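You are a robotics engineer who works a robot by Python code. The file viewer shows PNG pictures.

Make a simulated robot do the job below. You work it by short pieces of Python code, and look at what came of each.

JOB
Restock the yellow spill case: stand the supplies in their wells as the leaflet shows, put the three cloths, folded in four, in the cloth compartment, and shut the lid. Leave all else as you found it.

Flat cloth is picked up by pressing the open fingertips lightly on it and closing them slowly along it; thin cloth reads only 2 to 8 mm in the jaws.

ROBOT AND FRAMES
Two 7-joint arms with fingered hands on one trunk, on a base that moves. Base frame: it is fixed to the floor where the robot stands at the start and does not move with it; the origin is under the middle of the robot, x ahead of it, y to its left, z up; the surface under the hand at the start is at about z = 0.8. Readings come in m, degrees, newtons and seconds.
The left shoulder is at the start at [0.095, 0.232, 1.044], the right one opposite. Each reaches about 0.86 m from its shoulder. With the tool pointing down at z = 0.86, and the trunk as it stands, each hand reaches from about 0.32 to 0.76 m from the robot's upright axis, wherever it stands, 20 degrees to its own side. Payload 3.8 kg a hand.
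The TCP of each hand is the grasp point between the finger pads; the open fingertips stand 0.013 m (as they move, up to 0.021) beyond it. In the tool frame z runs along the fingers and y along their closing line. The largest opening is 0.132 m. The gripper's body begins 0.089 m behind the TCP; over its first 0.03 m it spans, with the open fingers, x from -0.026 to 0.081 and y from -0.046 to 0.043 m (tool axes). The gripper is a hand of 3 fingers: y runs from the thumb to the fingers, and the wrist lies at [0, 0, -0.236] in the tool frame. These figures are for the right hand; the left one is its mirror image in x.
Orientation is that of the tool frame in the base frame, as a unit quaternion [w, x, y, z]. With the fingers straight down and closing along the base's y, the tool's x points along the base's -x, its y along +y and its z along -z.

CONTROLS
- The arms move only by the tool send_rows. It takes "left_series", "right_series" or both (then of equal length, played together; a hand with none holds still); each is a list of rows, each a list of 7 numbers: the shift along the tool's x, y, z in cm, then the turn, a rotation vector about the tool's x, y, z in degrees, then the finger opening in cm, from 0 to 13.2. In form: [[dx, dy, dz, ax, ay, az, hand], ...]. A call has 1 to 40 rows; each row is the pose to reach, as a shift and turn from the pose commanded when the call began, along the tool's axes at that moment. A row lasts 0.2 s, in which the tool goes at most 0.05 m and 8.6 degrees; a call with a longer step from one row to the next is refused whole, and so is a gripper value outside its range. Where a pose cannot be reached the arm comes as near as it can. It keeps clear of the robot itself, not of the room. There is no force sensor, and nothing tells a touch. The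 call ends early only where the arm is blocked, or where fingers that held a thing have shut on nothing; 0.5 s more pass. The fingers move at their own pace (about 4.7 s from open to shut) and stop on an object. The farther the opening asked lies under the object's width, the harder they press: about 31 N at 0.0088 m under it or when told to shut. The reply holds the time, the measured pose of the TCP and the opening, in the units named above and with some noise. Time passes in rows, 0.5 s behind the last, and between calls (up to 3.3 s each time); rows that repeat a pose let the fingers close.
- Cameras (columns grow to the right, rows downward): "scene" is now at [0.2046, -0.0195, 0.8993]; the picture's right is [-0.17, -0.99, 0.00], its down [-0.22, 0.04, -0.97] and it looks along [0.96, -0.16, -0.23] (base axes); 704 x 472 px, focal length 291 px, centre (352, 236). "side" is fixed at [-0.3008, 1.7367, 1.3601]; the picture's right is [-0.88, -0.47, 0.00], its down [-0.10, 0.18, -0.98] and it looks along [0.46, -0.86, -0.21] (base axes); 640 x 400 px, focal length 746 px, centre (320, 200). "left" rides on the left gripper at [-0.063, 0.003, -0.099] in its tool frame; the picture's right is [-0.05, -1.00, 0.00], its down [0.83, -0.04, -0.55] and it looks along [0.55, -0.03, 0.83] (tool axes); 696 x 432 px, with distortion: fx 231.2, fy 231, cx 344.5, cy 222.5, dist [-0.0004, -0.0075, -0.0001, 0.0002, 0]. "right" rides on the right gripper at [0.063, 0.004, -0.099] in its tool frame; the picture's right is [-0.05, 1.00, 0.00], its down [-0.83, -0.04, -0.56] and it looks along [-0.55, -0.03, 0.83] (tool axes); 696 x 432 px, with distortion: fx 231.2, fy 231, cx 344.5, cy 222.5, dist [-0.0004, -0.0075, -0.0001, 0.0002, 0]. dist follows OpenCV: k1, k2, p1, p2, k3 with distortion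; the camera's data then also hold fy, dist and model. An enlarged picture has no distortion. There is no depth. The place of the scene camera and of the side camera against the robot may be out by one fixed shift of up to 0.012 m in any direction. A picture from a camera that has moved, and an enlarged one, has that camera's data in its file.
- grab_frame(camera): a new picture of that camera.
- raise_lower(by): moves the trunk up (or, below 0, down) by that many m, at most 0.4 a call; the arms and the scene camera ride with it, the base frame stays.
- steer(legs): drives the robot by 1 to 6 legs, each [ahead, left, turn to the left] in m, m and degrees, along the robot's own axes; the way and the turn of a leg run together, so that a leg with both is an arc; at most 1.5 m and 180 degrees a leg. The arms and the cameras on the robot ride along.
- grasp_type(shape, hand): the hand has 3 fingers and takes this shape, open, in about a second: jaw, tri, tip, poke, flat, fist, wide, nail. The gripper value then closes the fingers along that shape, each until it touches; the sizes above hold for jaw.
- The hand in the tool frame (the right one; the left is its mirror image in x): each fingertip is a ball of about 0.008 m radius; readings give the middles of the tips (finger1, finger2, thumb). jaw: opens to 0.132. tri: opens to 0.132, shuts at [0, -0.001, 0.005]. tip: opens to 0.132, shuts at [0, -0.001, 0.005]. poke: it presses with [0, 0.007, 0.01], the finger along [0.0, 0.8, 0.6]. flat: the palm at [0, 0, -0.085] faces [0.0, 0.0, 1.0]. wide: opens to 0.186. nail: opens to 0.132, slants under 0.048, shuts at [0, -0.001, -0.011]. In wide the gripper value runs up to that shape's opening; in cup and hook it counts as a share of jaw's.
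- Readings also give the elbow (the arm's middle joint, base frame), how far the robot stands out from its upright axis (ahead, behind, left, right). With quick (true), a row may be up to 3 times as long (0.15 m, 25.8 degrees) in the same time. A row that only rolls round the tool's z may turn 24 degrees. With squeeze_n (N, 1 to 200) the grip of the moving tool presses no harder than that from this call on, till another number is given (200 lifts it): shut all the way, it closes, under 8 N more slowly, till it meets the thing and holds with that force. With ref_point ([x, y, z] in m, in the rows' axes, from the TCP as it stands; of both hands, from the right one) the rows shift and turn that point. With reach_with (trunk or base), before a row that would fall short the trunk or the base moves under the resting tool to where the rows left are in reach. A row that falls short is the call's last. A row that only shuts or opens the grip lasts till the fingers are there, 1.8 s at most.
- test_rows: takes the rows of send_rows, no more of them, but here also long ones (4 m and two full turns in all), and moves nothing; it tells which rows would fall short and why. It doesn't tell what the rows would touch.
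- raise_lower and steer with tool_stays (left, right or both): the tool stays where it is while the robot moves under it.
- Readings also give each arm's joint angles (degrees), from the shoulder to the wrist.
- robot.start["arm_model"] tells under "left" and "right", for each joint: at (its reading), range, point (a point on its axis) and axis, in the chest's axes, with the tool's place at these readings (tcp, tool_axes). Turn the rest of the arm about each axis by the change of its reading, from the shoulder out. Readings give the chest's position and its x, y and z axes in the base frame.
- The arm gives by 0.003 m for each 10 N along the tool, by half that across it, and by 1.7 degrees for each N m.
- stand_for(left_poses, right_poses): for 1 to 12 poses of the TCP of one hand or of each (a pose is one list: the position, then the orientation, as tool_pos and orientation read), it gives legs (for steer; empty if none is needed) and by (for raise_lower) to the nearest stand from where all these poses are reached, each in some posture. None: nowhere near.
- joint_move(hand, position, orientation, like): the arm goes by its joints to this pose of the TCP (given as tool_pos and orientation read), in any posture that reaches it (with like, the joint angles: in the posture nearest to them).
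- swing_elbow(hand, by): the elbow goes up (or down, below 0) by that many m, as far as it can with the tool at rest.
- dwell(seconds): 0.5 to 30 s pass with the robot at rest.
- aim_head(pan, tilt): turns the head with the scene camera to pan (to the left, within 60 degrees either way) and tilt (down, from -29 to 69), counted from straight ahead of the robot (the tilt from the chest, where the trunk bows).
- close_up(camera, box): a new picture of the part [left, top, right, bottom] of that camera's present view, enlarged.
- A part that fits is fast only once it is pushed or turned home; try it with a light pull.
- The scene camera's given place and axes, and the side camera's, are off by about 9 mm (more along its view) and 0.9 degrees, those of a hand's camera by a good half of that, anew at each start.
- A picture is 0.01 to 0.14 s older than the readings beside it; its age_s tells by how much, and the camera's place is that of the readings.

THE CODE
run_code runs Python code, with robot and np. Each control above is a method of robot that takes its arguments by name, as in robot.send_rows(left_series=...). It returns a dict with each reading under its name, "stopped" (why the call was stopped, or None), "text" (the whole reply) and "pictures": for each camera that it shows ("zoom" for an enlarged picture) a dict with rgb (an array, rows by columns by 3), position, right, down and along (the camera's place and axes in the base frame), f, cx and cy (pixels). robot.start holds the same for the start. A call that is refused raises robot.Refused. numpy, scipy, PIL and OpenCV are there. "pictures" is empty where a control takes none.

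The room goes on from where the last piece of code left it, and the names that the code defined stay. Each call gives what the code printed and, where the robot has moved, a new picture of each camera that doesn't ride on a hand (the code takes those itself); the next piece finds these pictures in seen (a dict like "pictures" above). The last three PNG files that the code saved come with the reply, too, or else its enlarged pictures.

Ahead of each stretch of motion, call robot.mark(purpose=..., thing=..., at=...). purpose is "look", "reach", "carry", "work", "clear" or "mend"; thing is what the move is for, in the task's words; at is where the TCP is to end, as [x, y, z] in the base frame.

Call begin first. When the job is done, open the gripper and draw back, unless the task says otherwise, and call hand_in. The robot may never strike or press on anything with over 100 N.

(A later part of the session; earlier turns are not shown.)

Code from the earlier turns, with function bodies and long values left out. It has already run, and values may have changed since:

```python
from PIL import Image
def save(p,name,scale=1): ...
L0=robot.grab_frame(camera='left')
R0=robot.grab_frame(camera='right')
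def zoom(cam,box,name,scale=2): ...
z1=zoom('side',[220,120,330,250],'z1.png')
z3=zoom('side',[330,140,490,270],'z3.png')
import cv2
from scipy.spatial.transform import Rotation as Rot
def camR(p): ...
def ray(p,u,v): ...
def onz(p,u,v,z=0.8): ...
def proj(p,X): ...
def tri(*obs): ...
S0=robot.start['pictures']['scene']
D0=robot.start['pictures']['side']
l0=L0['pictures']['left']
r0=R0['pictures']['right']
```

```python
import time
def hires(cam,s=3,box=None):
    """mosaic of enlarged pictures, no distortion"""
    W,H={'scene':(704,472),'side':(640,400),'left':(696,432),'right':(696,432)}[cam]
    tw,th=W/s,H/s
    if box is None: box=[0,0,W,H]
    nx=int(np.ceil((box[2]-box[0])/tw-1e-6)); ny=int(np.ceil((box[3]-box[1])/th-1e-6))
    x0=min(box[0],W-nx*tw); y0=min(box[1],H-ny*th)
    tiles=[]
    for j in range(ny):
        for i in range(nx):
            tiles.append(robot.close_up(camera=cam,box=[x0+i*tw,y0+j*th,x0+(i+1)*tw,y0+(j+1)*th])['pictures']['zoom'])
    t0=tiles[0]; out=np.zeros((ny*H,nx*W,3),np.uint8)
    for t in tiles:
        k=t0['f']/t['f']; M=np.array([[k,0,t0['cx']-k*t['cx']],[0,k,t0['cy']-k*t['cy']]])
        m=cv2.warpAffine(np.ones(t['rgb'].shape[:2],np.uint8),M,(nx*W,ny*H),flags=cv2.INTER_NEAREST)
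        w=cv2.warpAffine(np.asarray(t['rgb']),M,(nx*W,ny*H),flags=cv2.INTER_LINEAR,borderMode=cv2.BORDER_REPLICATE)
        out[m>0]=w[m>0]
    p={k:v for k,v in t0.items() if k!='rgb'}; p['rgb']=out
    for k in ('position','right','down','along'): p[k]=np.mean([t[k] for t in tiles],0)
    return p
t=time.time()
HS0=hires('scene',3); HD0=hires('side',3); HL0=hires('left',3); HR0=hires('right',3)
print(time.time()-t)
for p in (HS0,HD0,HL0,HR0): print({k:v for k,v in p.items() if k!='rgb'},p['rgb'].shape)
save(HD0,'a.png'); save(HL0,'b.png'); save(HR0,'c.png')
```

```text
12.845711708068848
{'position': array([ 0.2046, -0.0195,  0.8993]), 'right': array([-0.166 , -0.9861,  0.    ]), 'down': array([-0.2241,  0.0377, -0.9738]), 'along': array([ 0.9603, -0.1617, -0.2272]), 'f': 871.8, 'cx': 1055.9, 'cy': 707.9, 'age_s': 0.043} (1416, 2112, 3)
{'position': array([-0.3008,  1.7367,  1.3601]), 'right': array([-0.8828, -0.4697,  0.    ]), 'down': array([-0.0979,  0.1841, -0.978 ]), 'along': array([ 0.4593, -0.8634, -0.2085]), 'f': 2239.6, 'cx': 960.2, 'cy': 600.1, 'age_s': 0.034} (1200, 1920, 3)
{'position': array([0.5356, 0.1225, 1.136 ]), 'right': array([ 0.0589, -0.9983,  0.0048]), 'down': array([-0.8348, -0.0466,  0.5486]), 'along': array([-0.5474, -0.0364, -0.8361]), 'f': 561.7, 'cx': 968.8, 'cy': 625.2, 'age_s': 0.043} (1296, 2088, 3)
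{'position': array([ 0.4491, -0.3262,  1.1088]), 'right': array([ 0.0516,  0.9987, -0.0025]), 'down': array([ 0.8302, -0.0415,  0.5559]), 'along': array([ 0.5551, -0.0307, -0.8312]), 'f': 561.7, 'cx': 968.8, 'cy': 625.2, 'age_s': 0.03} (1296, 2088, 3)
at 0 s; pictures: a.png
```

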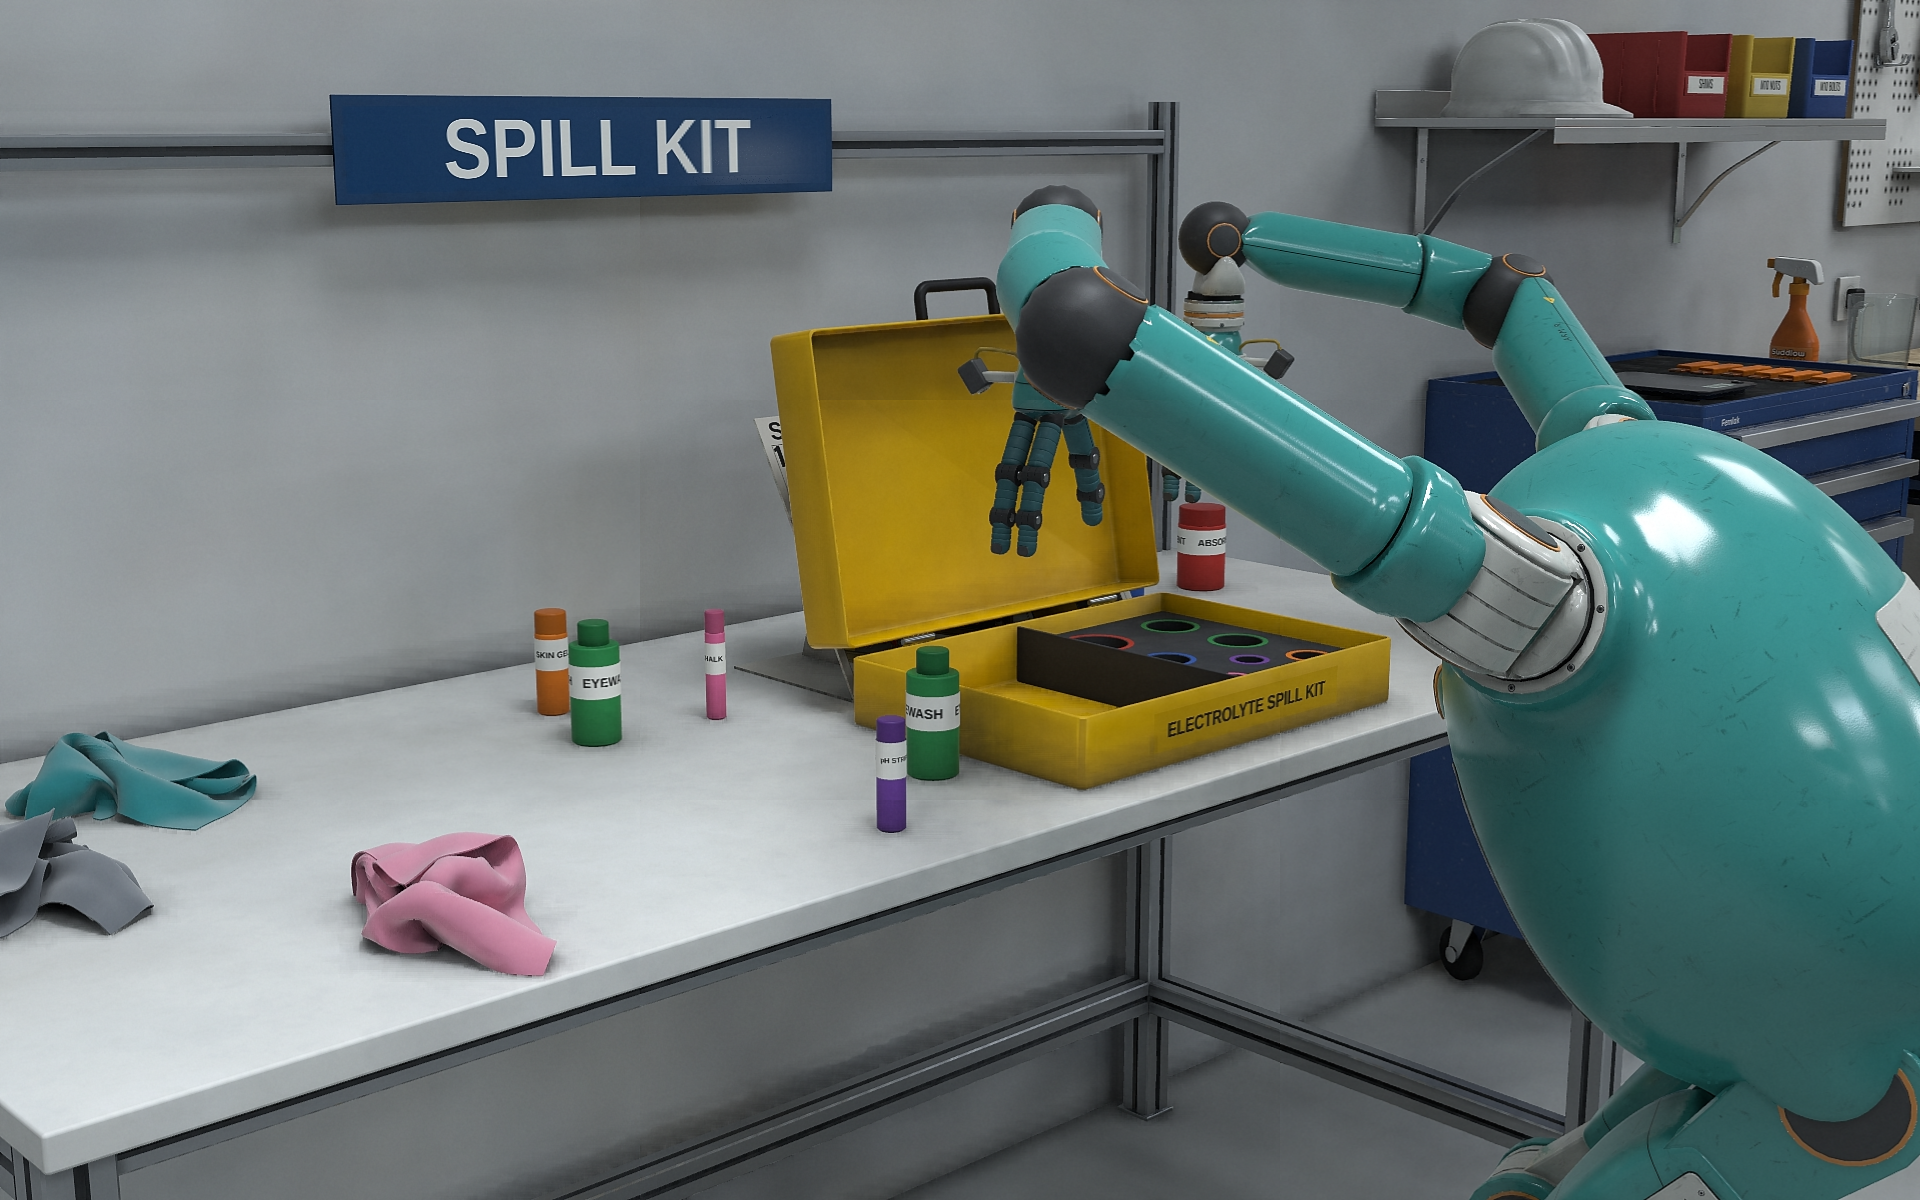

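View /workdir/runs/start0/b.png

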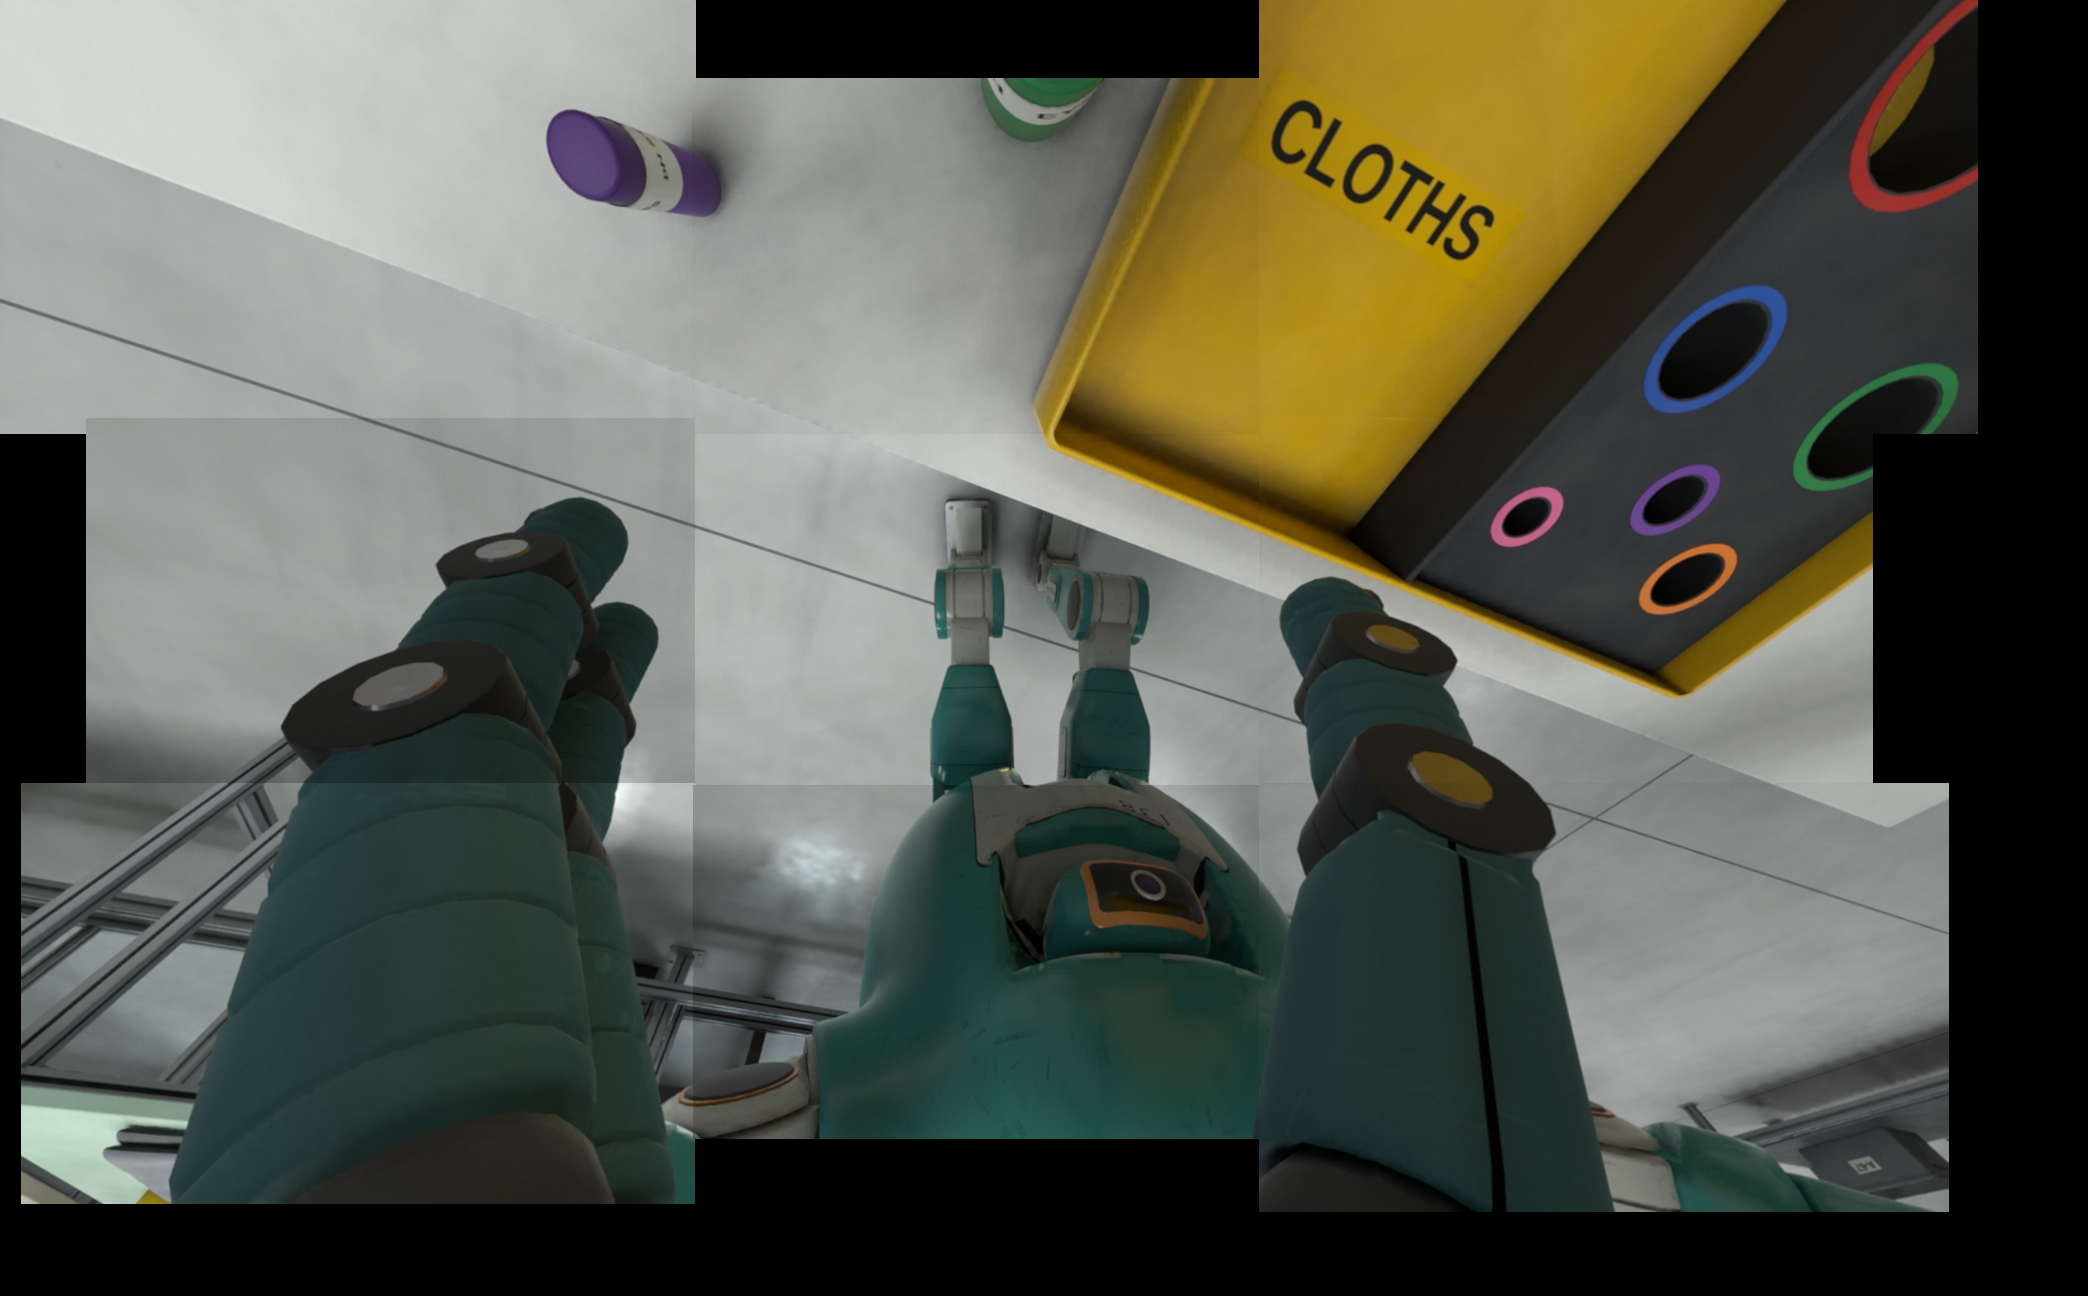

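View /workdir/runs/start0/c.png

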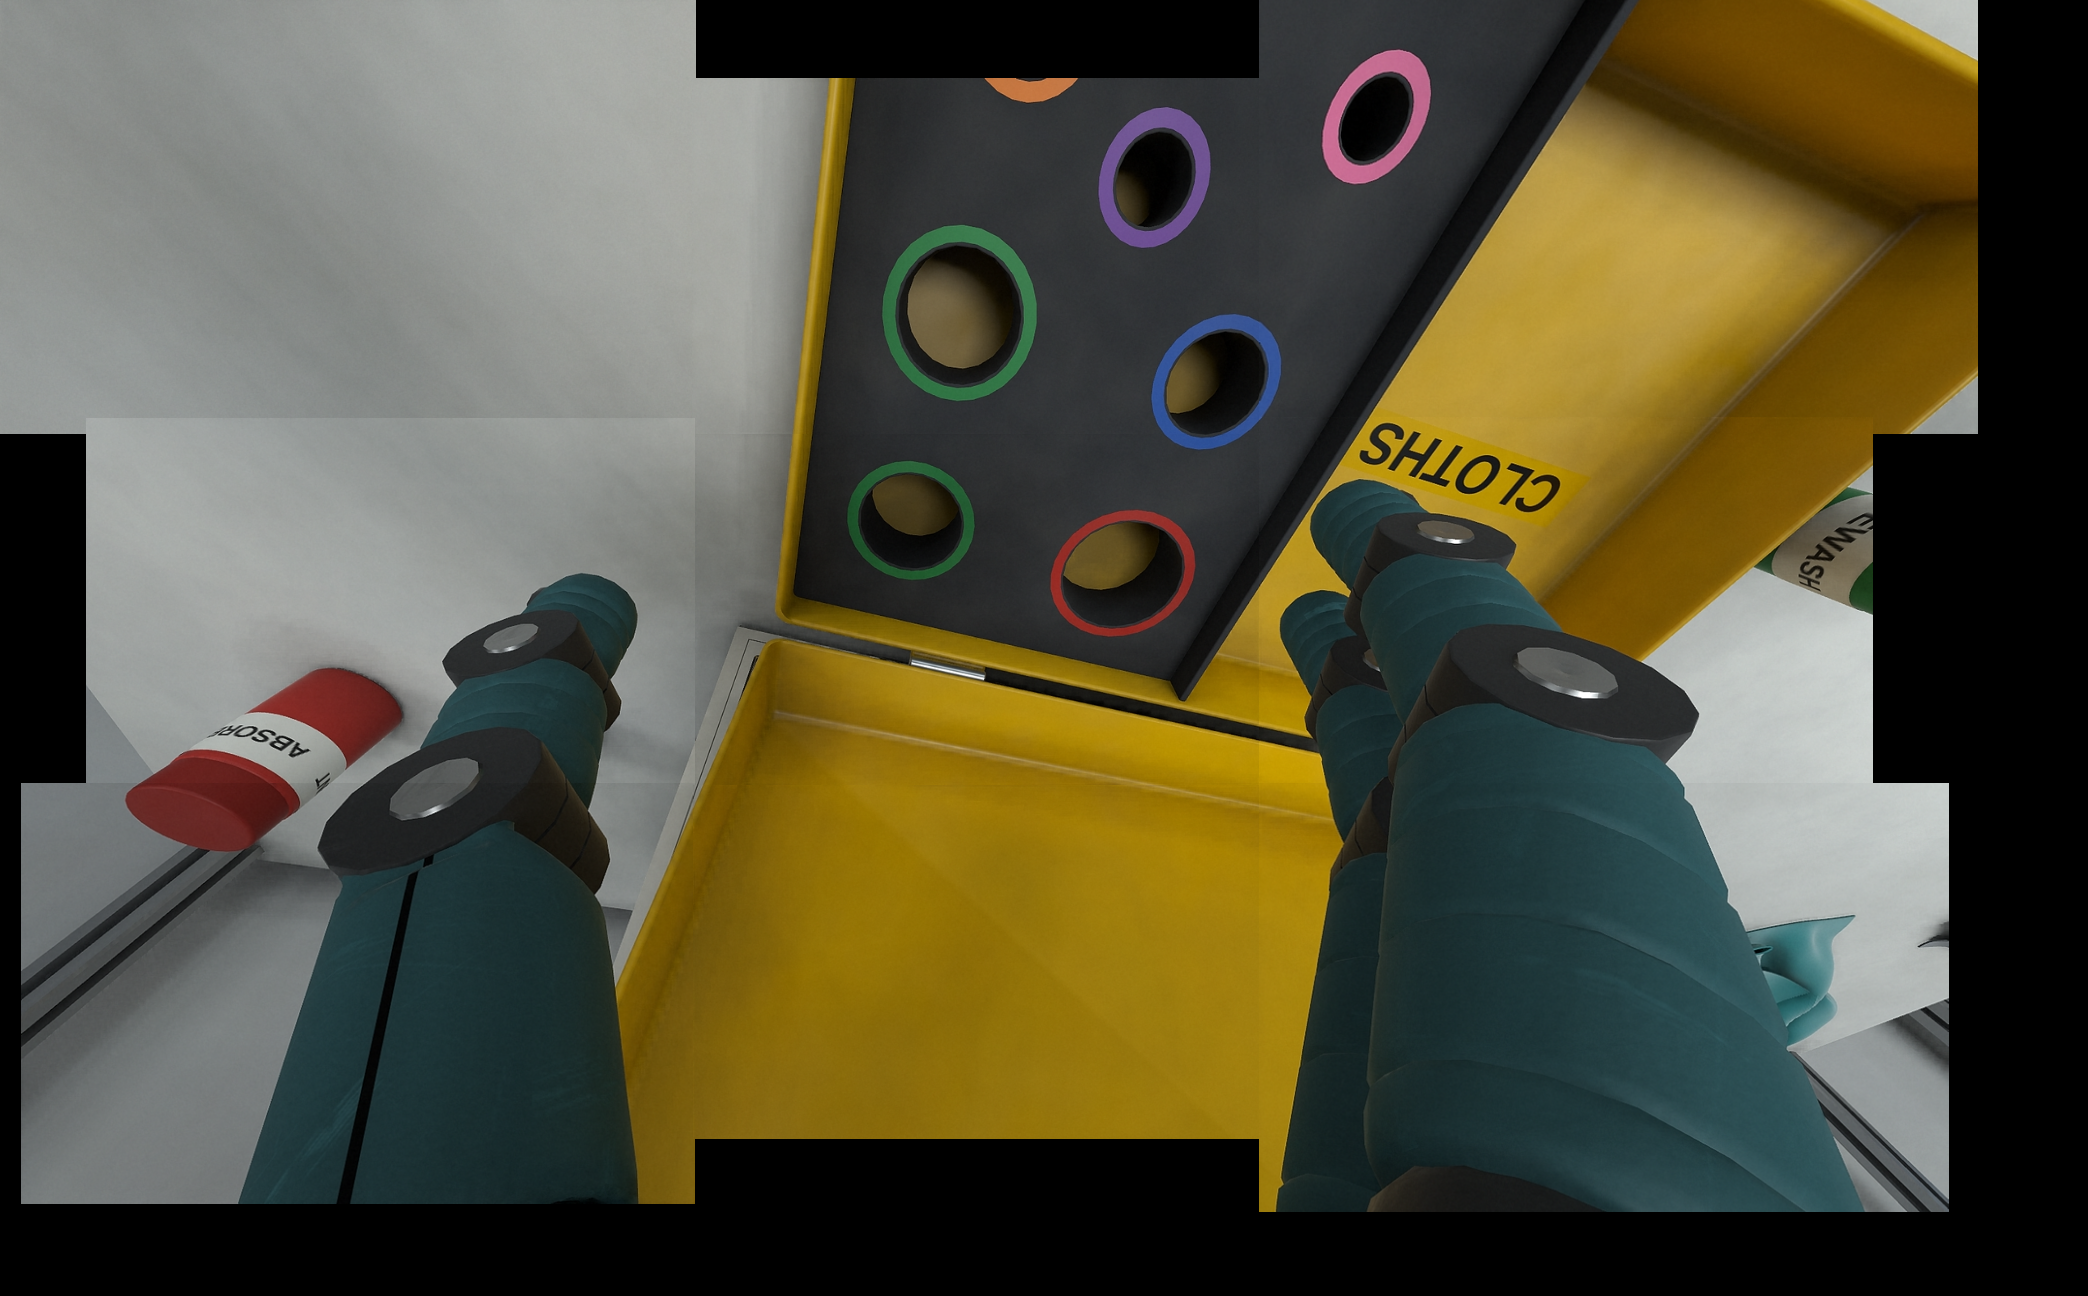

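```python
from scipy.optimize import least_squares
from scipy import ndimage as ndi
def ring_edge(p,seed,tol=22,inner=False):
    """subpixel-ish outer (or inner) contour of the colour patch at seed"""
    lab=cv2.cvtColor(cv2.GaussianBlur(p['rgb'],(0,0),0.8),cv2.COLOR_RGB2LAB).astype(float)[...,1:]-128
    c=lab[int(seed[1])-1:int(seed[1])+2,int(seed[0])-1:int(seed[0])+2].reshape(-1,2).mean(0)
    n=np.linalg.norm(c); e=c/n; a=lab@e; b=np.abs(lab@np.array([-e[1],e[0]]))
    m=((a>0.5*n)&(b<0.45*a)).astype(np.uint8)
    l,_=ndi.label(m); m=(l==l[int(seed[1]),int(seed[0])]).astype(np.uint8)
    cs,h=cv2.findContours(m,cv2.RETR_CCOMP,cv2.CHAIN_APPROX_NONE)
    cs=sorted(cs,key=lambda c:-cv2.contourArea(c))
    return cs[1 if inner else 0][:,0,:].astype(float)+0.5
def rays(p,uv):
    uv=np.atleast_2d(uv).astype(float)
    if p.get('dist') is not None:
        K=np.array([[p['f'],0,p['cx']],[0,p['fy'],p['cy']],[0,0,1.]])
        xy=cv2.undistortPoints(uv[:,None,:],K,np.array(p['dist'],float))[:,0]
    else: xy=(uv-[p['cx'],p['cy']])/p['f']
    d=np.c_[xy,np.ones(len(xy))]@camR(p); return d/np.linalg.norm(d,axis=1,keepdims=True)
def onzs(p,uv,z):
    d=rays(p,uv); o=np.array(p['position']); return o+d*((z-o[2])/d[:,2])[:,None]
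def circ(P):
    A=np.c_[2*P[:,:2],np.ones(len(P))]; s=np.linalg.lstsq(A,(P[:,:2]**2).sum(1),rcond=None)[0]
    r=np.sqrt(s[2]+s[0]**2+s[1]**2); return s[:2],r,np.std(np.linalg.norm(P[:,:2]-s[:2],axis=1))
seedsR=dict(g_far=(853,520),g_near=(889,312),red=(1056,578),blue=(1158,395),purple=(1105,180),pink=(1330,130))
seedsL=dict(blue=(1651,385),purple=(1636,515),pink=(1496,528),orange=(1645,598))
RE={}
for nm,p,S in (('R',HR0,seedsR),('L',HL0,seedsL)):
    for k,s in S.items():
        e=ring_edge(p,s); ei=ring_edge(p,s,inner=True); RE[nm,k]=e
        print(nm,k,len(e),circ(onzs(p,e,0.85)),circ(onzs(p,ei,0.85))[1])
for k in ('blue','purple','pink'):
    cr=proj(HR0,np.r_[circ(onzs(HR0,RE['R',k],0.85))[0],0.85])[0]; cl=proj(HL0,np.r_[circ(onzs(HL0,RE['L',k],0.85))[0],0.85])[0]
    print(k,tri((HR0,*cr),(HL0,*cl)))
Image.fromarray(HS0['rgb'][0:1000,0:2112]).save('a.png')
```

```text
R g_far 348 (array([ 0.5604, -0.3611]), np.float64(0.031233823667024485), np.float64(0.00015417576614357243)) 0.02620015759482913
R g_near 467 (array([ 0.4725, -0.3318]), np.float64(0.031152465001430193), np.float64(0.00012129929309090522)) 0.026144356025528597
R red 381 (array([ 0.596, -0.254]), np.float64(0.03706710510179022), np.float64(0.00017974004080249082)) 0.032377151905634595
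R blue 370 (array([ 0.5034, -0.2232]), np.float64(0.02692642185658985), np.float64(0.0001299634385193126)) 0.021987461954676008
R purple 357 (array([ 0.432 , -0.2588]), np.float64(0.019841524375867815), np.float64(9.637000042354164e-05)) 0.014817065282238537
R pink 338 (array([ 0.4192, -0.1845]), np.float64(0.01726574939001142), np.float64(8.918979584241389e-05)) 0.012179638756162858
L blue 366 (array([ 0.5188, -0.2264]), np.float64(0.02691903035150261), np.float64(0.00016076694528560786)) 0.021481457830463332
L purple 218 (array([ 0.4487, -0.2623]), np.float64(0.01977261138603861), np.float64(0.00017430838760304997)) 0.014440939748460398
L pink 183 (array([ 0.435 , -0.1887]), np.float64(0.017290596905072064), np.float64(0.00018845329562694645)) 0.011832243363696395
L orange 232 (array([ 0.4028, -0.306 ]), np.float64(0.02328153274754568), np.float64(0.00023176445658398695)) 0.01791565784217396
blue (array([ 0.5112, -0.224 ,  0.8499]), [0.0078, 0.0078])
purple (array([ 0.4405, -0.2605,  0.8513]), [0.0084, 0.0084])
pink (array([ 0.4273, -0.1874,  0.8517]), [0.008, 0.008])
at 0 s; pictures: none, as the robot has not moved
```

```python
TH=np.radians(-17.6)
RT=Rot.from_euler('z',TH).as_matrix()   # columns: u,v,z in the base frame
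def T(X): return np.asarray(X,float)@RT      # base -> bench
def B(U): return np.asarray(U,float)@RT.T    # bench -> base
def onv(p,u,v,v0):
    o,d=ray(p,u,v);o=T(o);d=T(d);return o+d*(v0-o[1])/d[1]
print('table edge L cam',T(onzs(HL0,[(2,119),(700,385),(1500,680),(1888,827),(1947,800)],0.8)))
print('table side cam',T(onzs(HD0,[(45,1137),(700,935),(1430,716),(2,764),(790,613),(1330,574)],0.8)))
print('case side cam base',T(onzs(HD0,[(855,724),(1084,790),(1389,701)],0.8)))
print('case side cam top',T(onzs(HD0,[(855,657),(1084,718),(1389,637),(1166,594)],0.868)))
print('case L cam top',T(onzs(HL0,[(1052,449),(1686,697),(1410,580)],0.868)))
print('case R cam top',T(onzs(HR0,[(780,619),(1184,700)],0.868)))
print('leaflet BR',T(onz(HR0,739,626,0.802)), 'base plate',T(onz(HD0,735,667,0.802)),T(onz(HD0,853,702,0.802)))
for n,uv in dict(leafTL=(755,418),leafmid=(791,523),leaflow=(852,690),lidTb=(771,338),lidTf=(810,333),lidBb=(809,647),lidBf=(849,647)).items(): print(n,onv(HD0,*uv,0.22))
print('handle',onv(HD0,920,285,0.06),onv(HD0,990,281,-0.06))
for n,uv in dict(purple=(891,826),g1=(933,773),g2=(597,739),orange=(553,710),pink=(716,716),red=(1201,585),blue=(1135,595)).items(): print(n,T(onz(HD0,*uv,0.8)))
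```

```text
table edge L cam [[ 0.3674  0.699   0.8   ]
 [ 0.3646  0.3957  0.8   ]
 [ 0.3662 -0.2016  0.8   ]
 [ 0.364  -0.6981  0.8   ]
 [ 0.4067 -0.7025  0.8   ]]
table side cam [[ 0.3881  1.1129  0.8   ]
 [ 0.3847  0.6499  0.8   ]
 [ 0.365  -0.2221  0.8   ]
 [ 1.1624  0.8292  0.8   ]
 [ 1.1529 -0.0807  0.8   ]
 [ 0.8508 -0.7197  0.8   ]]
case side cam base [[ 0.7312  0.1942  0.8   ]
 [ 0.4327  0.1975  0.8   ]
 [ 0.4261 -0.2415  0.8   ]]
case side cam top [[ 0.7233  0.2004  0.868 ]
 [ 0.4229  0.2093  0.868 ]
 [ 0.4205 -0.2288  0.868 ]
 [ 0.7063 -0.229   0.868 ]]
case L cam top [[ 0.4169  0.2134  0.868 ]
 [ 0.4193 -0.2258  0.868 ]
 [ 0.4225  0.0005  0.868 ]]
case R cam top [[ 0.7036 -0.2295  0.868 ]
 [ 0.701  -0.0044  0.868 ]]
leaflet BR [ 0.7646 -0.2702  0.802 ] base plate [0.9836 0.1373 0.802 ] [0.7887 0.1455 0.802 ]
leafTL [0.8409 0.22   1.0851]
leafmid [0.7902 0.22   0.99  ]
leaflow [0.7059 0.22   0.8426]
lidTb [0.815  0.22   1.1628]
lidTf [0.7588 0.22   1.1711]
lidBb [0.7667 0.22   0.8736]
lidBf [0.7094 0.22   0.8832]
handle [0.7809 0.06   1.2059] [ 0.8044 -0.06    1.2029]
purple [0.4746 0.384  0.8   ]
g1 [0.5605 0.2546 0.8   ]
g2 [0.8593 0.4009 0.8   ]
orange [0.976  0.3699 0.8   ]
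pink [0.847  0.2704 0.8   ]
red [ 0.921  -0.5492  0.8   ]
blue [ 0.9385 -0.4455  0.8   ]
at 0 s; pictures: none, as the robot has not moved
```

```python
robot.mark(purpose='reach',thing='supplies',at=[0.4735,0.1187,1.19])
r=robot.raise_lower(by=0.15)
print(r['text'])
```

```text
clock: 2.5
left_tool_pos: [0.4758, 0.1188, 1.1838]
left_orientation: [0.002, -0.004, 1.0, -0.005]
left_opening: 0.1319
left_shape: jaw
left_fingertips: [[-0.0113, 0.074, 0.0054], [0.0127, 0.0744, 0.0055], [-0.001, -0.0745, 0.0047]]
left_joint angles: [111.2, 50.5, -65.3, 81.5, -72.1, 108.0, -29.7]
left_elbow: [0.3089, 0.3479, 1.3172]
right_tool_pos: [0.5135, -0.3303, 1.1564]
right_orientation: [0.0, 0.001, 1.0, 0.0]
right_opening: 0.1319
right_shape: jaw
right_fingertips: [[0.0119, 0.0737, 0.0052], [-0.0119, 0.0742, 0.0046], [0.0005, -0.0748, 0.005]]
right_joint angles: [96.2, 67.3, -55.4, 74.4, 95.8, -113.8, -58.8]
right_elbow: [0.2649, -0.445, 1.2712]
trunk travel left (down, up): [-0.477, 0.004]
robot x, y, heading: [-0.0029, 0.0004, 0.1]
stands out: [0.57, 0.28, 0.42, 0.51]
chest position: [-0.0122, -0.0002, 1.1801]
chest axes: [[0.9895, 0.0, -0.1442], [0.0, 1.0, 0.0001], [0.1442, -0.0001, 0.9895]]
head pan, tilt: [-9.6, 13.1]
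at 2 s; pictures: scene, side
```

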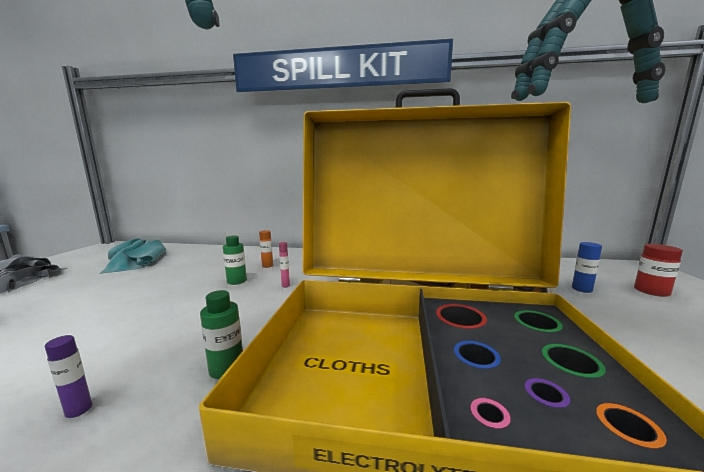

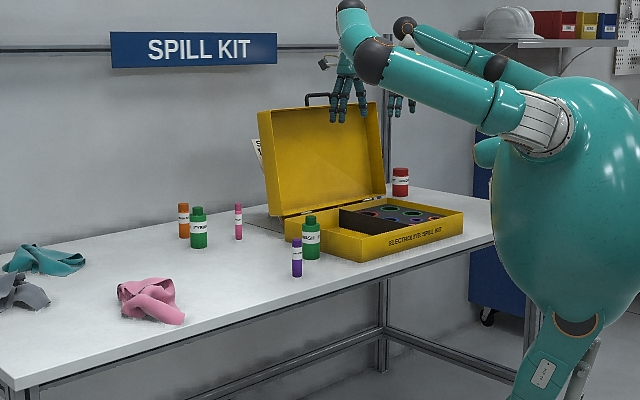

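```python
def hires(cam,s=3,box=None):
    W,H={'scene':(704,472),'side':(640,400),'left':(696,432),'right':(696,432)}[cam]
    tw,th=W/s,H/s
    if box is None: box=[0,0,W,H]
    ov=0.85 if cam in('left','right') else 1.0
    def starts(a,b,t,M):
        if b-a<=t: return [min(max(0,(a+b-t)/2),M-t)]
        n=int(np.ceil((b-a-t)/(t*ov)-1e-6))+1; return np.linspace(a,b-t,n)
    tiles=[robot.close_up(camera=cam,box=[float(x),float(y),float(x+tw),float(y+th)])['pictures']['zoom'] for y in starts(box[1],box[3],th,H) for x in starts(box[0],box[2],tw,W)]
    f0={'scene':290.6,'side':746.4,'left':231.2,'right':231.2}[cam]; c0={'scene':(352,236),'side':(320,200),'left':(344.5,222.5),'right':(344.5,222.5)}[cam]
    F=f0*s; cx=(c0[0]-box[0])*s; cy=(c0[1]-box[1])*s; w,h=int((box[2]-box[0])*s),int((box[3]-box[1])*s)
    acc=np.zeros((h,w,3),np.float32); ws=np.zeros((h,w),np.float32)
    for t in tiles:
        k=F/t['f']; M=np.array([[k,0,cx-k*t['cx']+0.5*k-0.5],[0,k,cy-k*t['cy']+0.5*k-0.5]])
        hh,ww=t['rgb'].shape[:2]; wy=np.minimum(np.arange(hh),np.arange(hh)[::-1])+1.; wx=np.minimum(np.arange(ww),np.arange(ww)[::-1])+1.
        m=cv2.warpAffine(np.minimum(np.outer(wy,wx),1e9).astype(np.float32),M,(w,h))
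        acc+=cv2.warpAffine(np.asarray(t['rgb']),M,(w,h),borderMode=cv2.BORDER_REPLICATE)*m[...,None]; ws+=m
    p=dict(rgb=(acc/np.maximum(ws,1e-6)[...,None]).astype(np.uint8),f=F,cx=cx,cy=cy,cam=cam)
    for k in ('position','right','down','along'): p[k]=np.mean([t[k] for t in tiles],0)
    return p
def show(p,name,box=None,scale=1):
    im=Image.fromarray(p['rgb'] if isinstance(p,dict) else p)
    if box is not None: im=im.crop(box)
    if scale!=1: im=im.resize((int(im.width*scale),int(im.height*scale)),Image.LANCZOS)
    im.save(name)
HS1=hires('scene',3); HL1=hires('left',3); HR1=hires('right',3); HD1=hires('side',3)
for p,c in ((HS0,'scene'),(HL0,'left'),(HR0,'right'),(HD0,'side')): p['cam']=c
print({k:v for k,v in HS1.items() if k!='rgb'})
show(HS1,'a.png',(0,600,2112,1416)); show(HL1,'b.png',None,0.5); show(HR1,'c.png',None,0.5)
print('hip',[T(x) for x in []], [ (lambda o,d:o+d*(0.13-o[1])/d[1])(*ray(p,*uv)) for p,uv in ((HD0,(1845,1110)),(HD1,(576*3,324*3)))])
```

```text
{'f': 871.8000000000001, 'cx': 1056, 'cy': 708, 'cam': 'scene', 'position': array([ 0.2254, -0.0196,  1.0838]), 'right': array([-0.166 , -0.9861,  0.0001]), 'down': array([-0.2253,  0.0378, -0.9736]), 'along': array([ 0.96  , -0.1616, -0.2285])}
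hip [] [array([-0.16  ,  0.13  ,  0.6722]), array([-0.0741,  0.13  ,  0.7604])]
at 2 s; pictures: b.png, c.png
```

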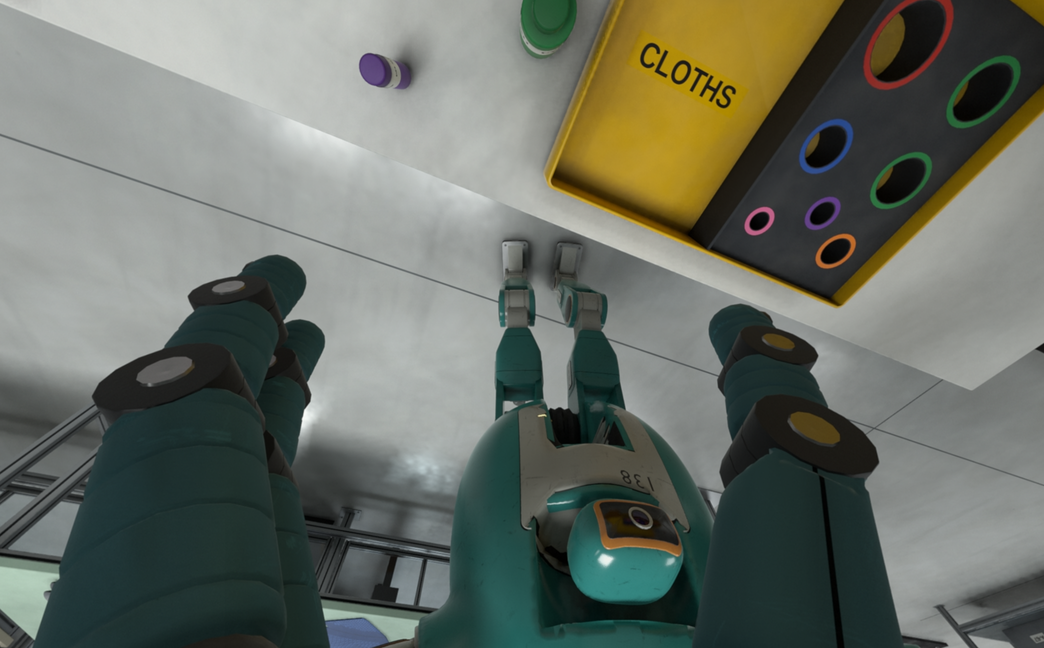

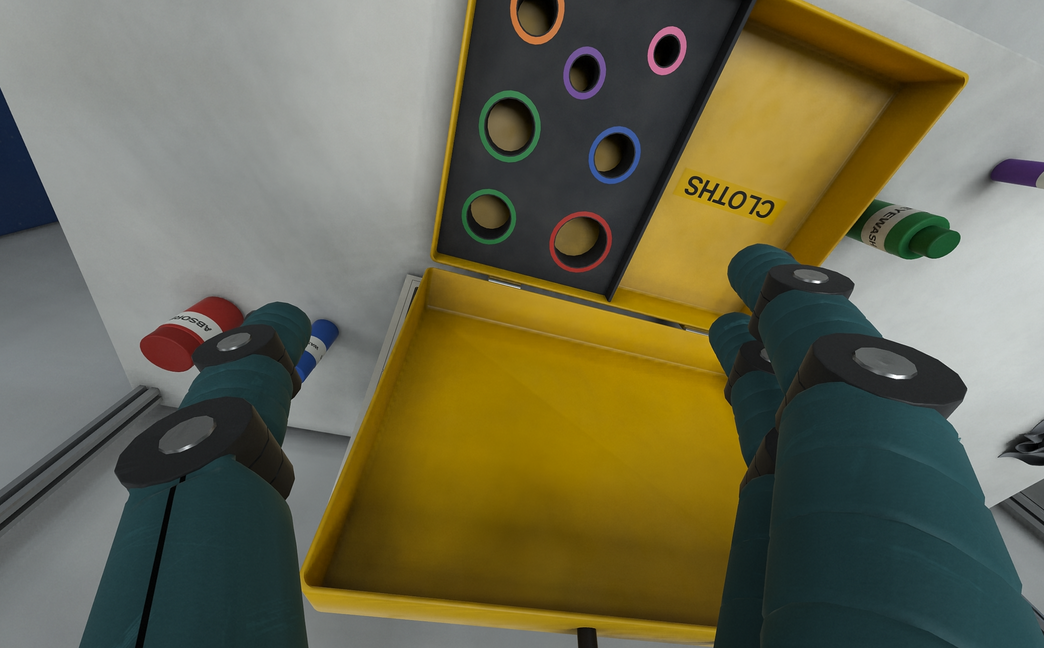

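View /workdir/runs/start0/a.png

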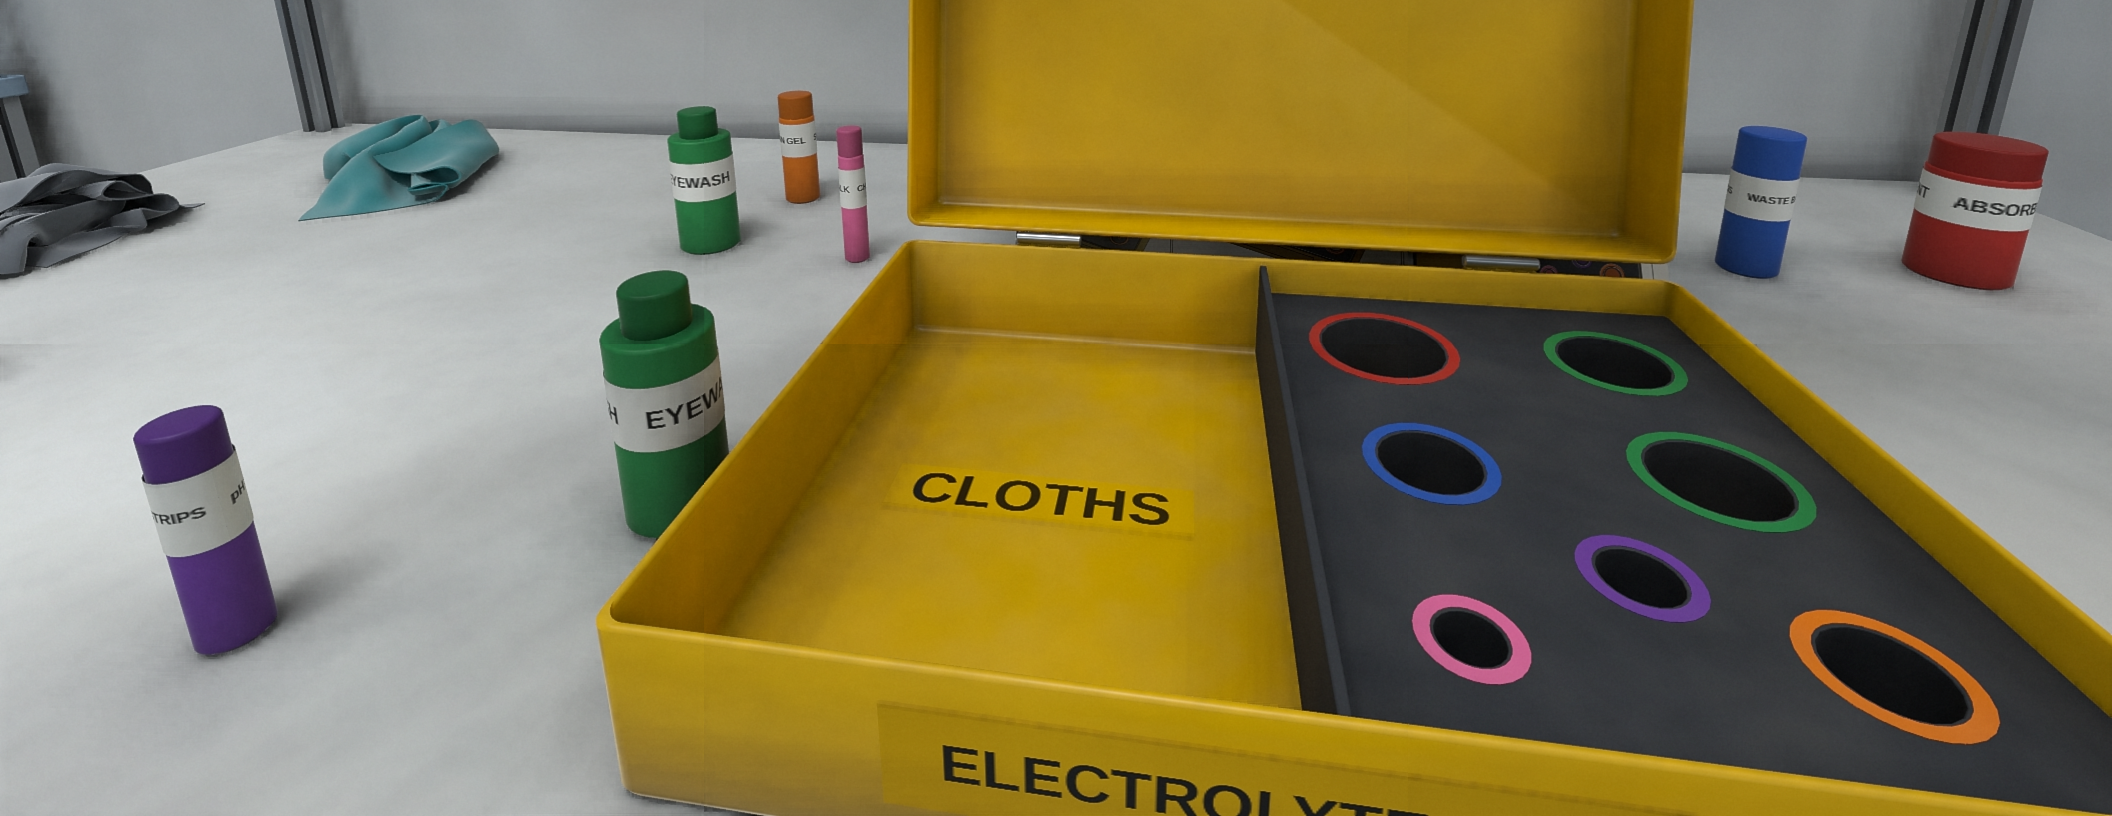

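```python
open('vis.py','w').write(r'''
def labimg(p):
    if '_lab' not in p:
        p['_lab']=cv2.cvtColor(cv2.GaussianBlur(p['rgb'],(0,0),0.7).astype(np.float32)/255,cv2.COLOR_RGB2LAB)
    return p['_lab']
HUE=dict(red=33,green=150,blue=285,purple=310,pink=350,orange=58)
CAL={c:np.zeros(6) for c in ('left','right','scene','side')}
def corr(p,cal=None,loc=None):
    cal=CAL[p['cam']] if cal is None else cal
    loc=p.get('loc',np.zeros(6)) if loc is None else loc
    R=camR(p).T; pos=np.array(p['position'])+R@cal[:3]+loc[:3]
    R=Rot.from_rotvec(loc[3:]).as_matrix()@R@Rot.from_rotvec(cal[3:]).as_matrix()
    q={k:v for k,v in p.items() if k!='loc'}; q.update(position=pos,right=R[:,0],down=R[:,1],along=R[:,2]); return q
def find_edges(p,uv,nrm,col,w):
    """edge from colour col (inside) to another colour (outside), along nrm"""
    lab=labimg(p); t=np.arange(-w-4,w+4.01,0.5)
    P=uv[:,None,:]+t[None,:,None]*nrm[:,None,:]-0.5
    H,W=lab.shape[:2]; ok=(P[...,0].min(1)>1)&(P[...,1].min(1)>1)&(P[...,0].max(1)<W-2)&(P[...,1].max(1)<H-2)
    s=cv2.remap(lab,P[...,0].astype(np.float32),P[...,1].astype(np.float32),cv2.INTER_LINEAR)
    out=np.full(len(uv),np.nan)
    if col=='finger':
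        h=np.radians(200); thr=5
    else: h=np.radians(HUE[col]); thr=14
    a=s[...,1]*np.cos(h)+s[...,2]*np.sin(h); b=np.abs(-s[...,1]*np.sin(h)+s[...,2]*np.cos(h))
    ins=(a>thr)&(b<0.42*a+(2 if col=='finger' else 0))
    k=6
    g=np.linalg.norm(s[:,2:]-s[:,:-2],axis=2); g=np.pad(g,((0,0),(1,1)))
    for i in np.where(ok)[0]:
        c=[j for j in range(k+2,len(t)-k-2) if ins[i,j-k] and not ins[i,j+k] and g[i,j]>=g[i,j-1] and g[i,j]>g[i,j+1] and g[i,j]>3]
        if not c: continue
        j=max(c,key=lambda j:g[i,j]*np.exp(-0.5*(t[j]/(w+1.))**2))
        d=0.5*(g[i,j-1]-g[i,j+1])/(g[i,j-1]-2*g[i,j]+g[i,j+1]); out[i]=t[j]+0.5*d
    return out
def axframe(ax):
    ax=np.asarray(ax,float); ax=ax/np.linalg.norm(ax); e1=np.array([1.,0,0])-ax[0]*ax; e1/=np.linalg.norm(e1); return e1,np.cross(ax,e1),ax
# a shape: base centre c, axis ax, segments [(h0,h1,r)]; samples are (segment, share of height, angle)
def pts_of(c,ax,segs,S):
    e1,e2,a=axframe(ax); sg=np.asarray(segs,float)[S[:,0].astype(int)]
    h=sg[:,0]+S[:,1]*(sg[:,1]-sg[:,0])
    return c+h[:,None]*a+sg[:,2:3]*(np.cos(S[:,2])[:,None]*e1+np.sin(S[:,2])[:,None]*e2)
def sil(q,c,ax,segs,ring=False):
    e1,e2,a=axframe(ax); o=np.array(q['position'])-c; S=[];N=[]
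    if ring:
        an=np.linspace(0,2*np.pi,40,endpoint=False); S=np.c_[np.zeros(40),np.zeros(40),an]
        uv=proj(q,pts_of(c,ax,segs,S)); tg=proj(q,pts_of(c,ax,segs,S+[0,0,1e-3]))-uv
        n=np.c_[tg[:,1],-tg[:,0]]; n/=np.linalg.norm(n,axis=1,keepdims=True); n*=np.sign(((uv-proj(q,c))*n).sum(1))[:,None]
        return S,uv,n
    ph=np.arctan2(o@e2,o@e1); d=np.hypot(o@e1,o@e2); hz=o@a; D=[]
    for i,(h0,h1,r) in enumerate(segs):
        if d<=r*1.02: continue
        be=np.arccos(r/d)
        for sgn in (1,-1):
            for f in np.linspace(0.08,0.92,14 if i==0 else 4): S.append((i,f,ph+sgn*be)); D.append((0,1e-3,0))
        if i==0:
            for t in np.linspace(-0.85,0.85,12): S.append((i,0,ph+t*be)); D.append((0,0,1e-3))
        if i==len(segs)-1:
            for t in np.linspace(-0.8,0.8,12): S.append((i,1,ph+np.pi+t*(np.pi-be) if hz>h1 else ph+t*be)); D.append((0,0,1e-3))
    if not S: return None,None,None
    S=np.array(S,float);D=np.array(D); X=pts_of(c,ax,segs,S); uv=proj(q,X); tg=proj(q,pts_of(c,ax,segs,S+D))-uv
    n=np.c_[tg[:,1],-tg[:,0]]; n/=np.linalg.norm(n,axis=1,keepdims=True)+1e-12
    sg=np.asarray(segs,float)[S[:,0].astype(int)]; mid=proj(q,c+((sg[:,0]+sg[:,1])/2)[:,None]*a)
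    n*=np.sign(((uv-mid)*n).sum(1))[:,None]
    front=(X-q['position'])@np.array(q['along'])>0.02
    return S[front],uv[front],n[front]
def observe(p,q,c,ax,segs,col,w,ring=False):
    if (c-q['position'])@np.array(q['along'])<0.03: return None
    S,uv,n=sil(q,c,ax,segs,ring)
    if S is None or len(S)==0: return None
    t=find_edges(p,uv,n,col,w); k=~np.isnan(t)
    if k.sum()<6: return None
    return S[k],uv[k]+t[k,None]*n[k],n[k]
''')
exec(open('vis.py').read())
UP=np.array([0,0,1.])
q=HS1
WELL={k:[onz(q,u,v+600,0.85)[:2],r,c] for k,(u,v,r,c) in dict(red=(1383,347,.037,'red'),g_far=(1613,362,.0312,'green'),blue=(1431,462,.0269,'blue'),g_near=(1716,479,.0312,'green'),purple=(1641,577,.0198,'purple'),pink=(1471,638,.0173,'pink'),orange=(1890,674,.0233,'orange')).items()}
for k,v in WELL.items(): print(k,v[0],T(np.r_[v[0],0])[:2])
for k,(b,t,dd) in dict(purple=((233,630),(178,424),(891,719)),g1=((676,512),(653,284),(933,650)),g2=((709,243),(697,111),(593,623)),orange=((801,197),(795,95),(550,612)),pink=((856,258),(849,129),(714,612)),blue=((1749,265),(1773,133),None),red=((1959,272),(1990,143),(1202,508))).items():
    Xb=onz(q,b[0],b[1]+600,0.8); o,d=ray(q,t[0],t[1]+600); s=np.linalg.norm((Xb-o)[:2])/np.linalg.norm(d[:2]); print(k,Xb,T(Xb),o+s*d, tri((q,t[0],t[1]+600),(HD1,*dd)) if dd else '')
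lab=labimg(HS1)
for k,(u,v) in dict(red=(1960,250),green=(665,490),blue=(1750,245),purple=(220,590),pink=(855,235),orange=(800,180),rr=(1316,343),rg=(1635,465),rb=(1370,455),rp=(1585,560),rk=(1422,625),ro=(1803,632)).items():
    c=lab[v+600,u]; print(k,c,np.degrees(np.arctan2(c[2],c[1]))%360)
```

```text
red [ 0.62   -0.2655] [ 0.6712 -0.0657]
g_far [ 0.5853 -0.376 ] [ 0.6716 -0.1814]
blue [ 0.5242 -0.2334] [ 0.5702 -0.064 ]
g_near [ 0.494  -0.3441] [ 0.5749 -0.1786]
purple [ 0.4515 -0.2692] [ 0.5118 -0.1201]
pink [ 0.4374 -0.1929] [ 0.4753 -0.0516]
orange [ 0.4033 -0.3131] [ 0.4792 -0.1765]
purple [0.5687 0.2573 0.8   ] [0.4643 0.4173 0.8   ] [0.5684 0.2577 0.893 ] (array([0.5544, 0.247 , 0.899 ]), [0.0016, 0.0016])
g1 [0.6128 0.0997 0.8   ] [0.554  0.2803 0.8   ] [0.6132 0.0985 0.9175] (array([0.6   , 0.0949, 0.9199]), [0.003, 0.003])
g2 [0.967  0.1575 0.8   ] [0.8741 0.4426 0.8   ] [0.9672 0.157  0.9164] (array([0.9219, 0.1469, 0.9218]), [0.0047, 0.0047])
orange [1.0783 0.0935 0.8   ] [0.9996 0.4152 0.8   ] [1.0785 0.0924 0.9036] (array([1.0195, 0.0853, 0.9107]), [0.0052, 0.0052])
pink [0.9128 0.0314 0.8   ] [0.8606 0.3059 0.8   ] [0.9129 0.0312 0.9095] (array([0.871 , 0.0286, 0.9149]), [0.0051, 0.0051])
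blue [ 0.7789 -0.6794  0.8   ] [ 0.9479 -0.4121  0.8   ] [ 0.7797 -0.6787  0.9099] 
red [ 0.7396 -0.8305  0.8   ] [ 0.9561 -0.568   0.8   ] [ 0.7404 -0.83    0.9056] (array([ 0.699 , -0.7659,  0.9114]), [0.0083, 0.0083])
red [24.9573 32.4688 20.5625] 32.34613
green [ 27.5574 -23.5625  15.1719] 147.22255
blue [ 20.4407   8.     -28.75  ] 285.5498
purple [ 23.2544  23.1562 -27.3438] 310.25983
pink [42.4255 36.0938 -2.0156] 356.80368
orange [39.8804 24.0312 40.8125] 59.509537
rr [35.498  43.5938 30.5938] 35.06087
rg [ 44.5862 -36.0156  22.7969] 147.66734
rb [ 35.1379  13.3125 -43.7344] 286.92996
rp [ 34.3628  34.2344 -39.2812] 311.07278
rk [53.772  44.6094 -5.8594] 352.51712
ro [55.6641 31.0469 53.6562] 59.94523
at 2 s; pictures: none, as the robot has not moved
```

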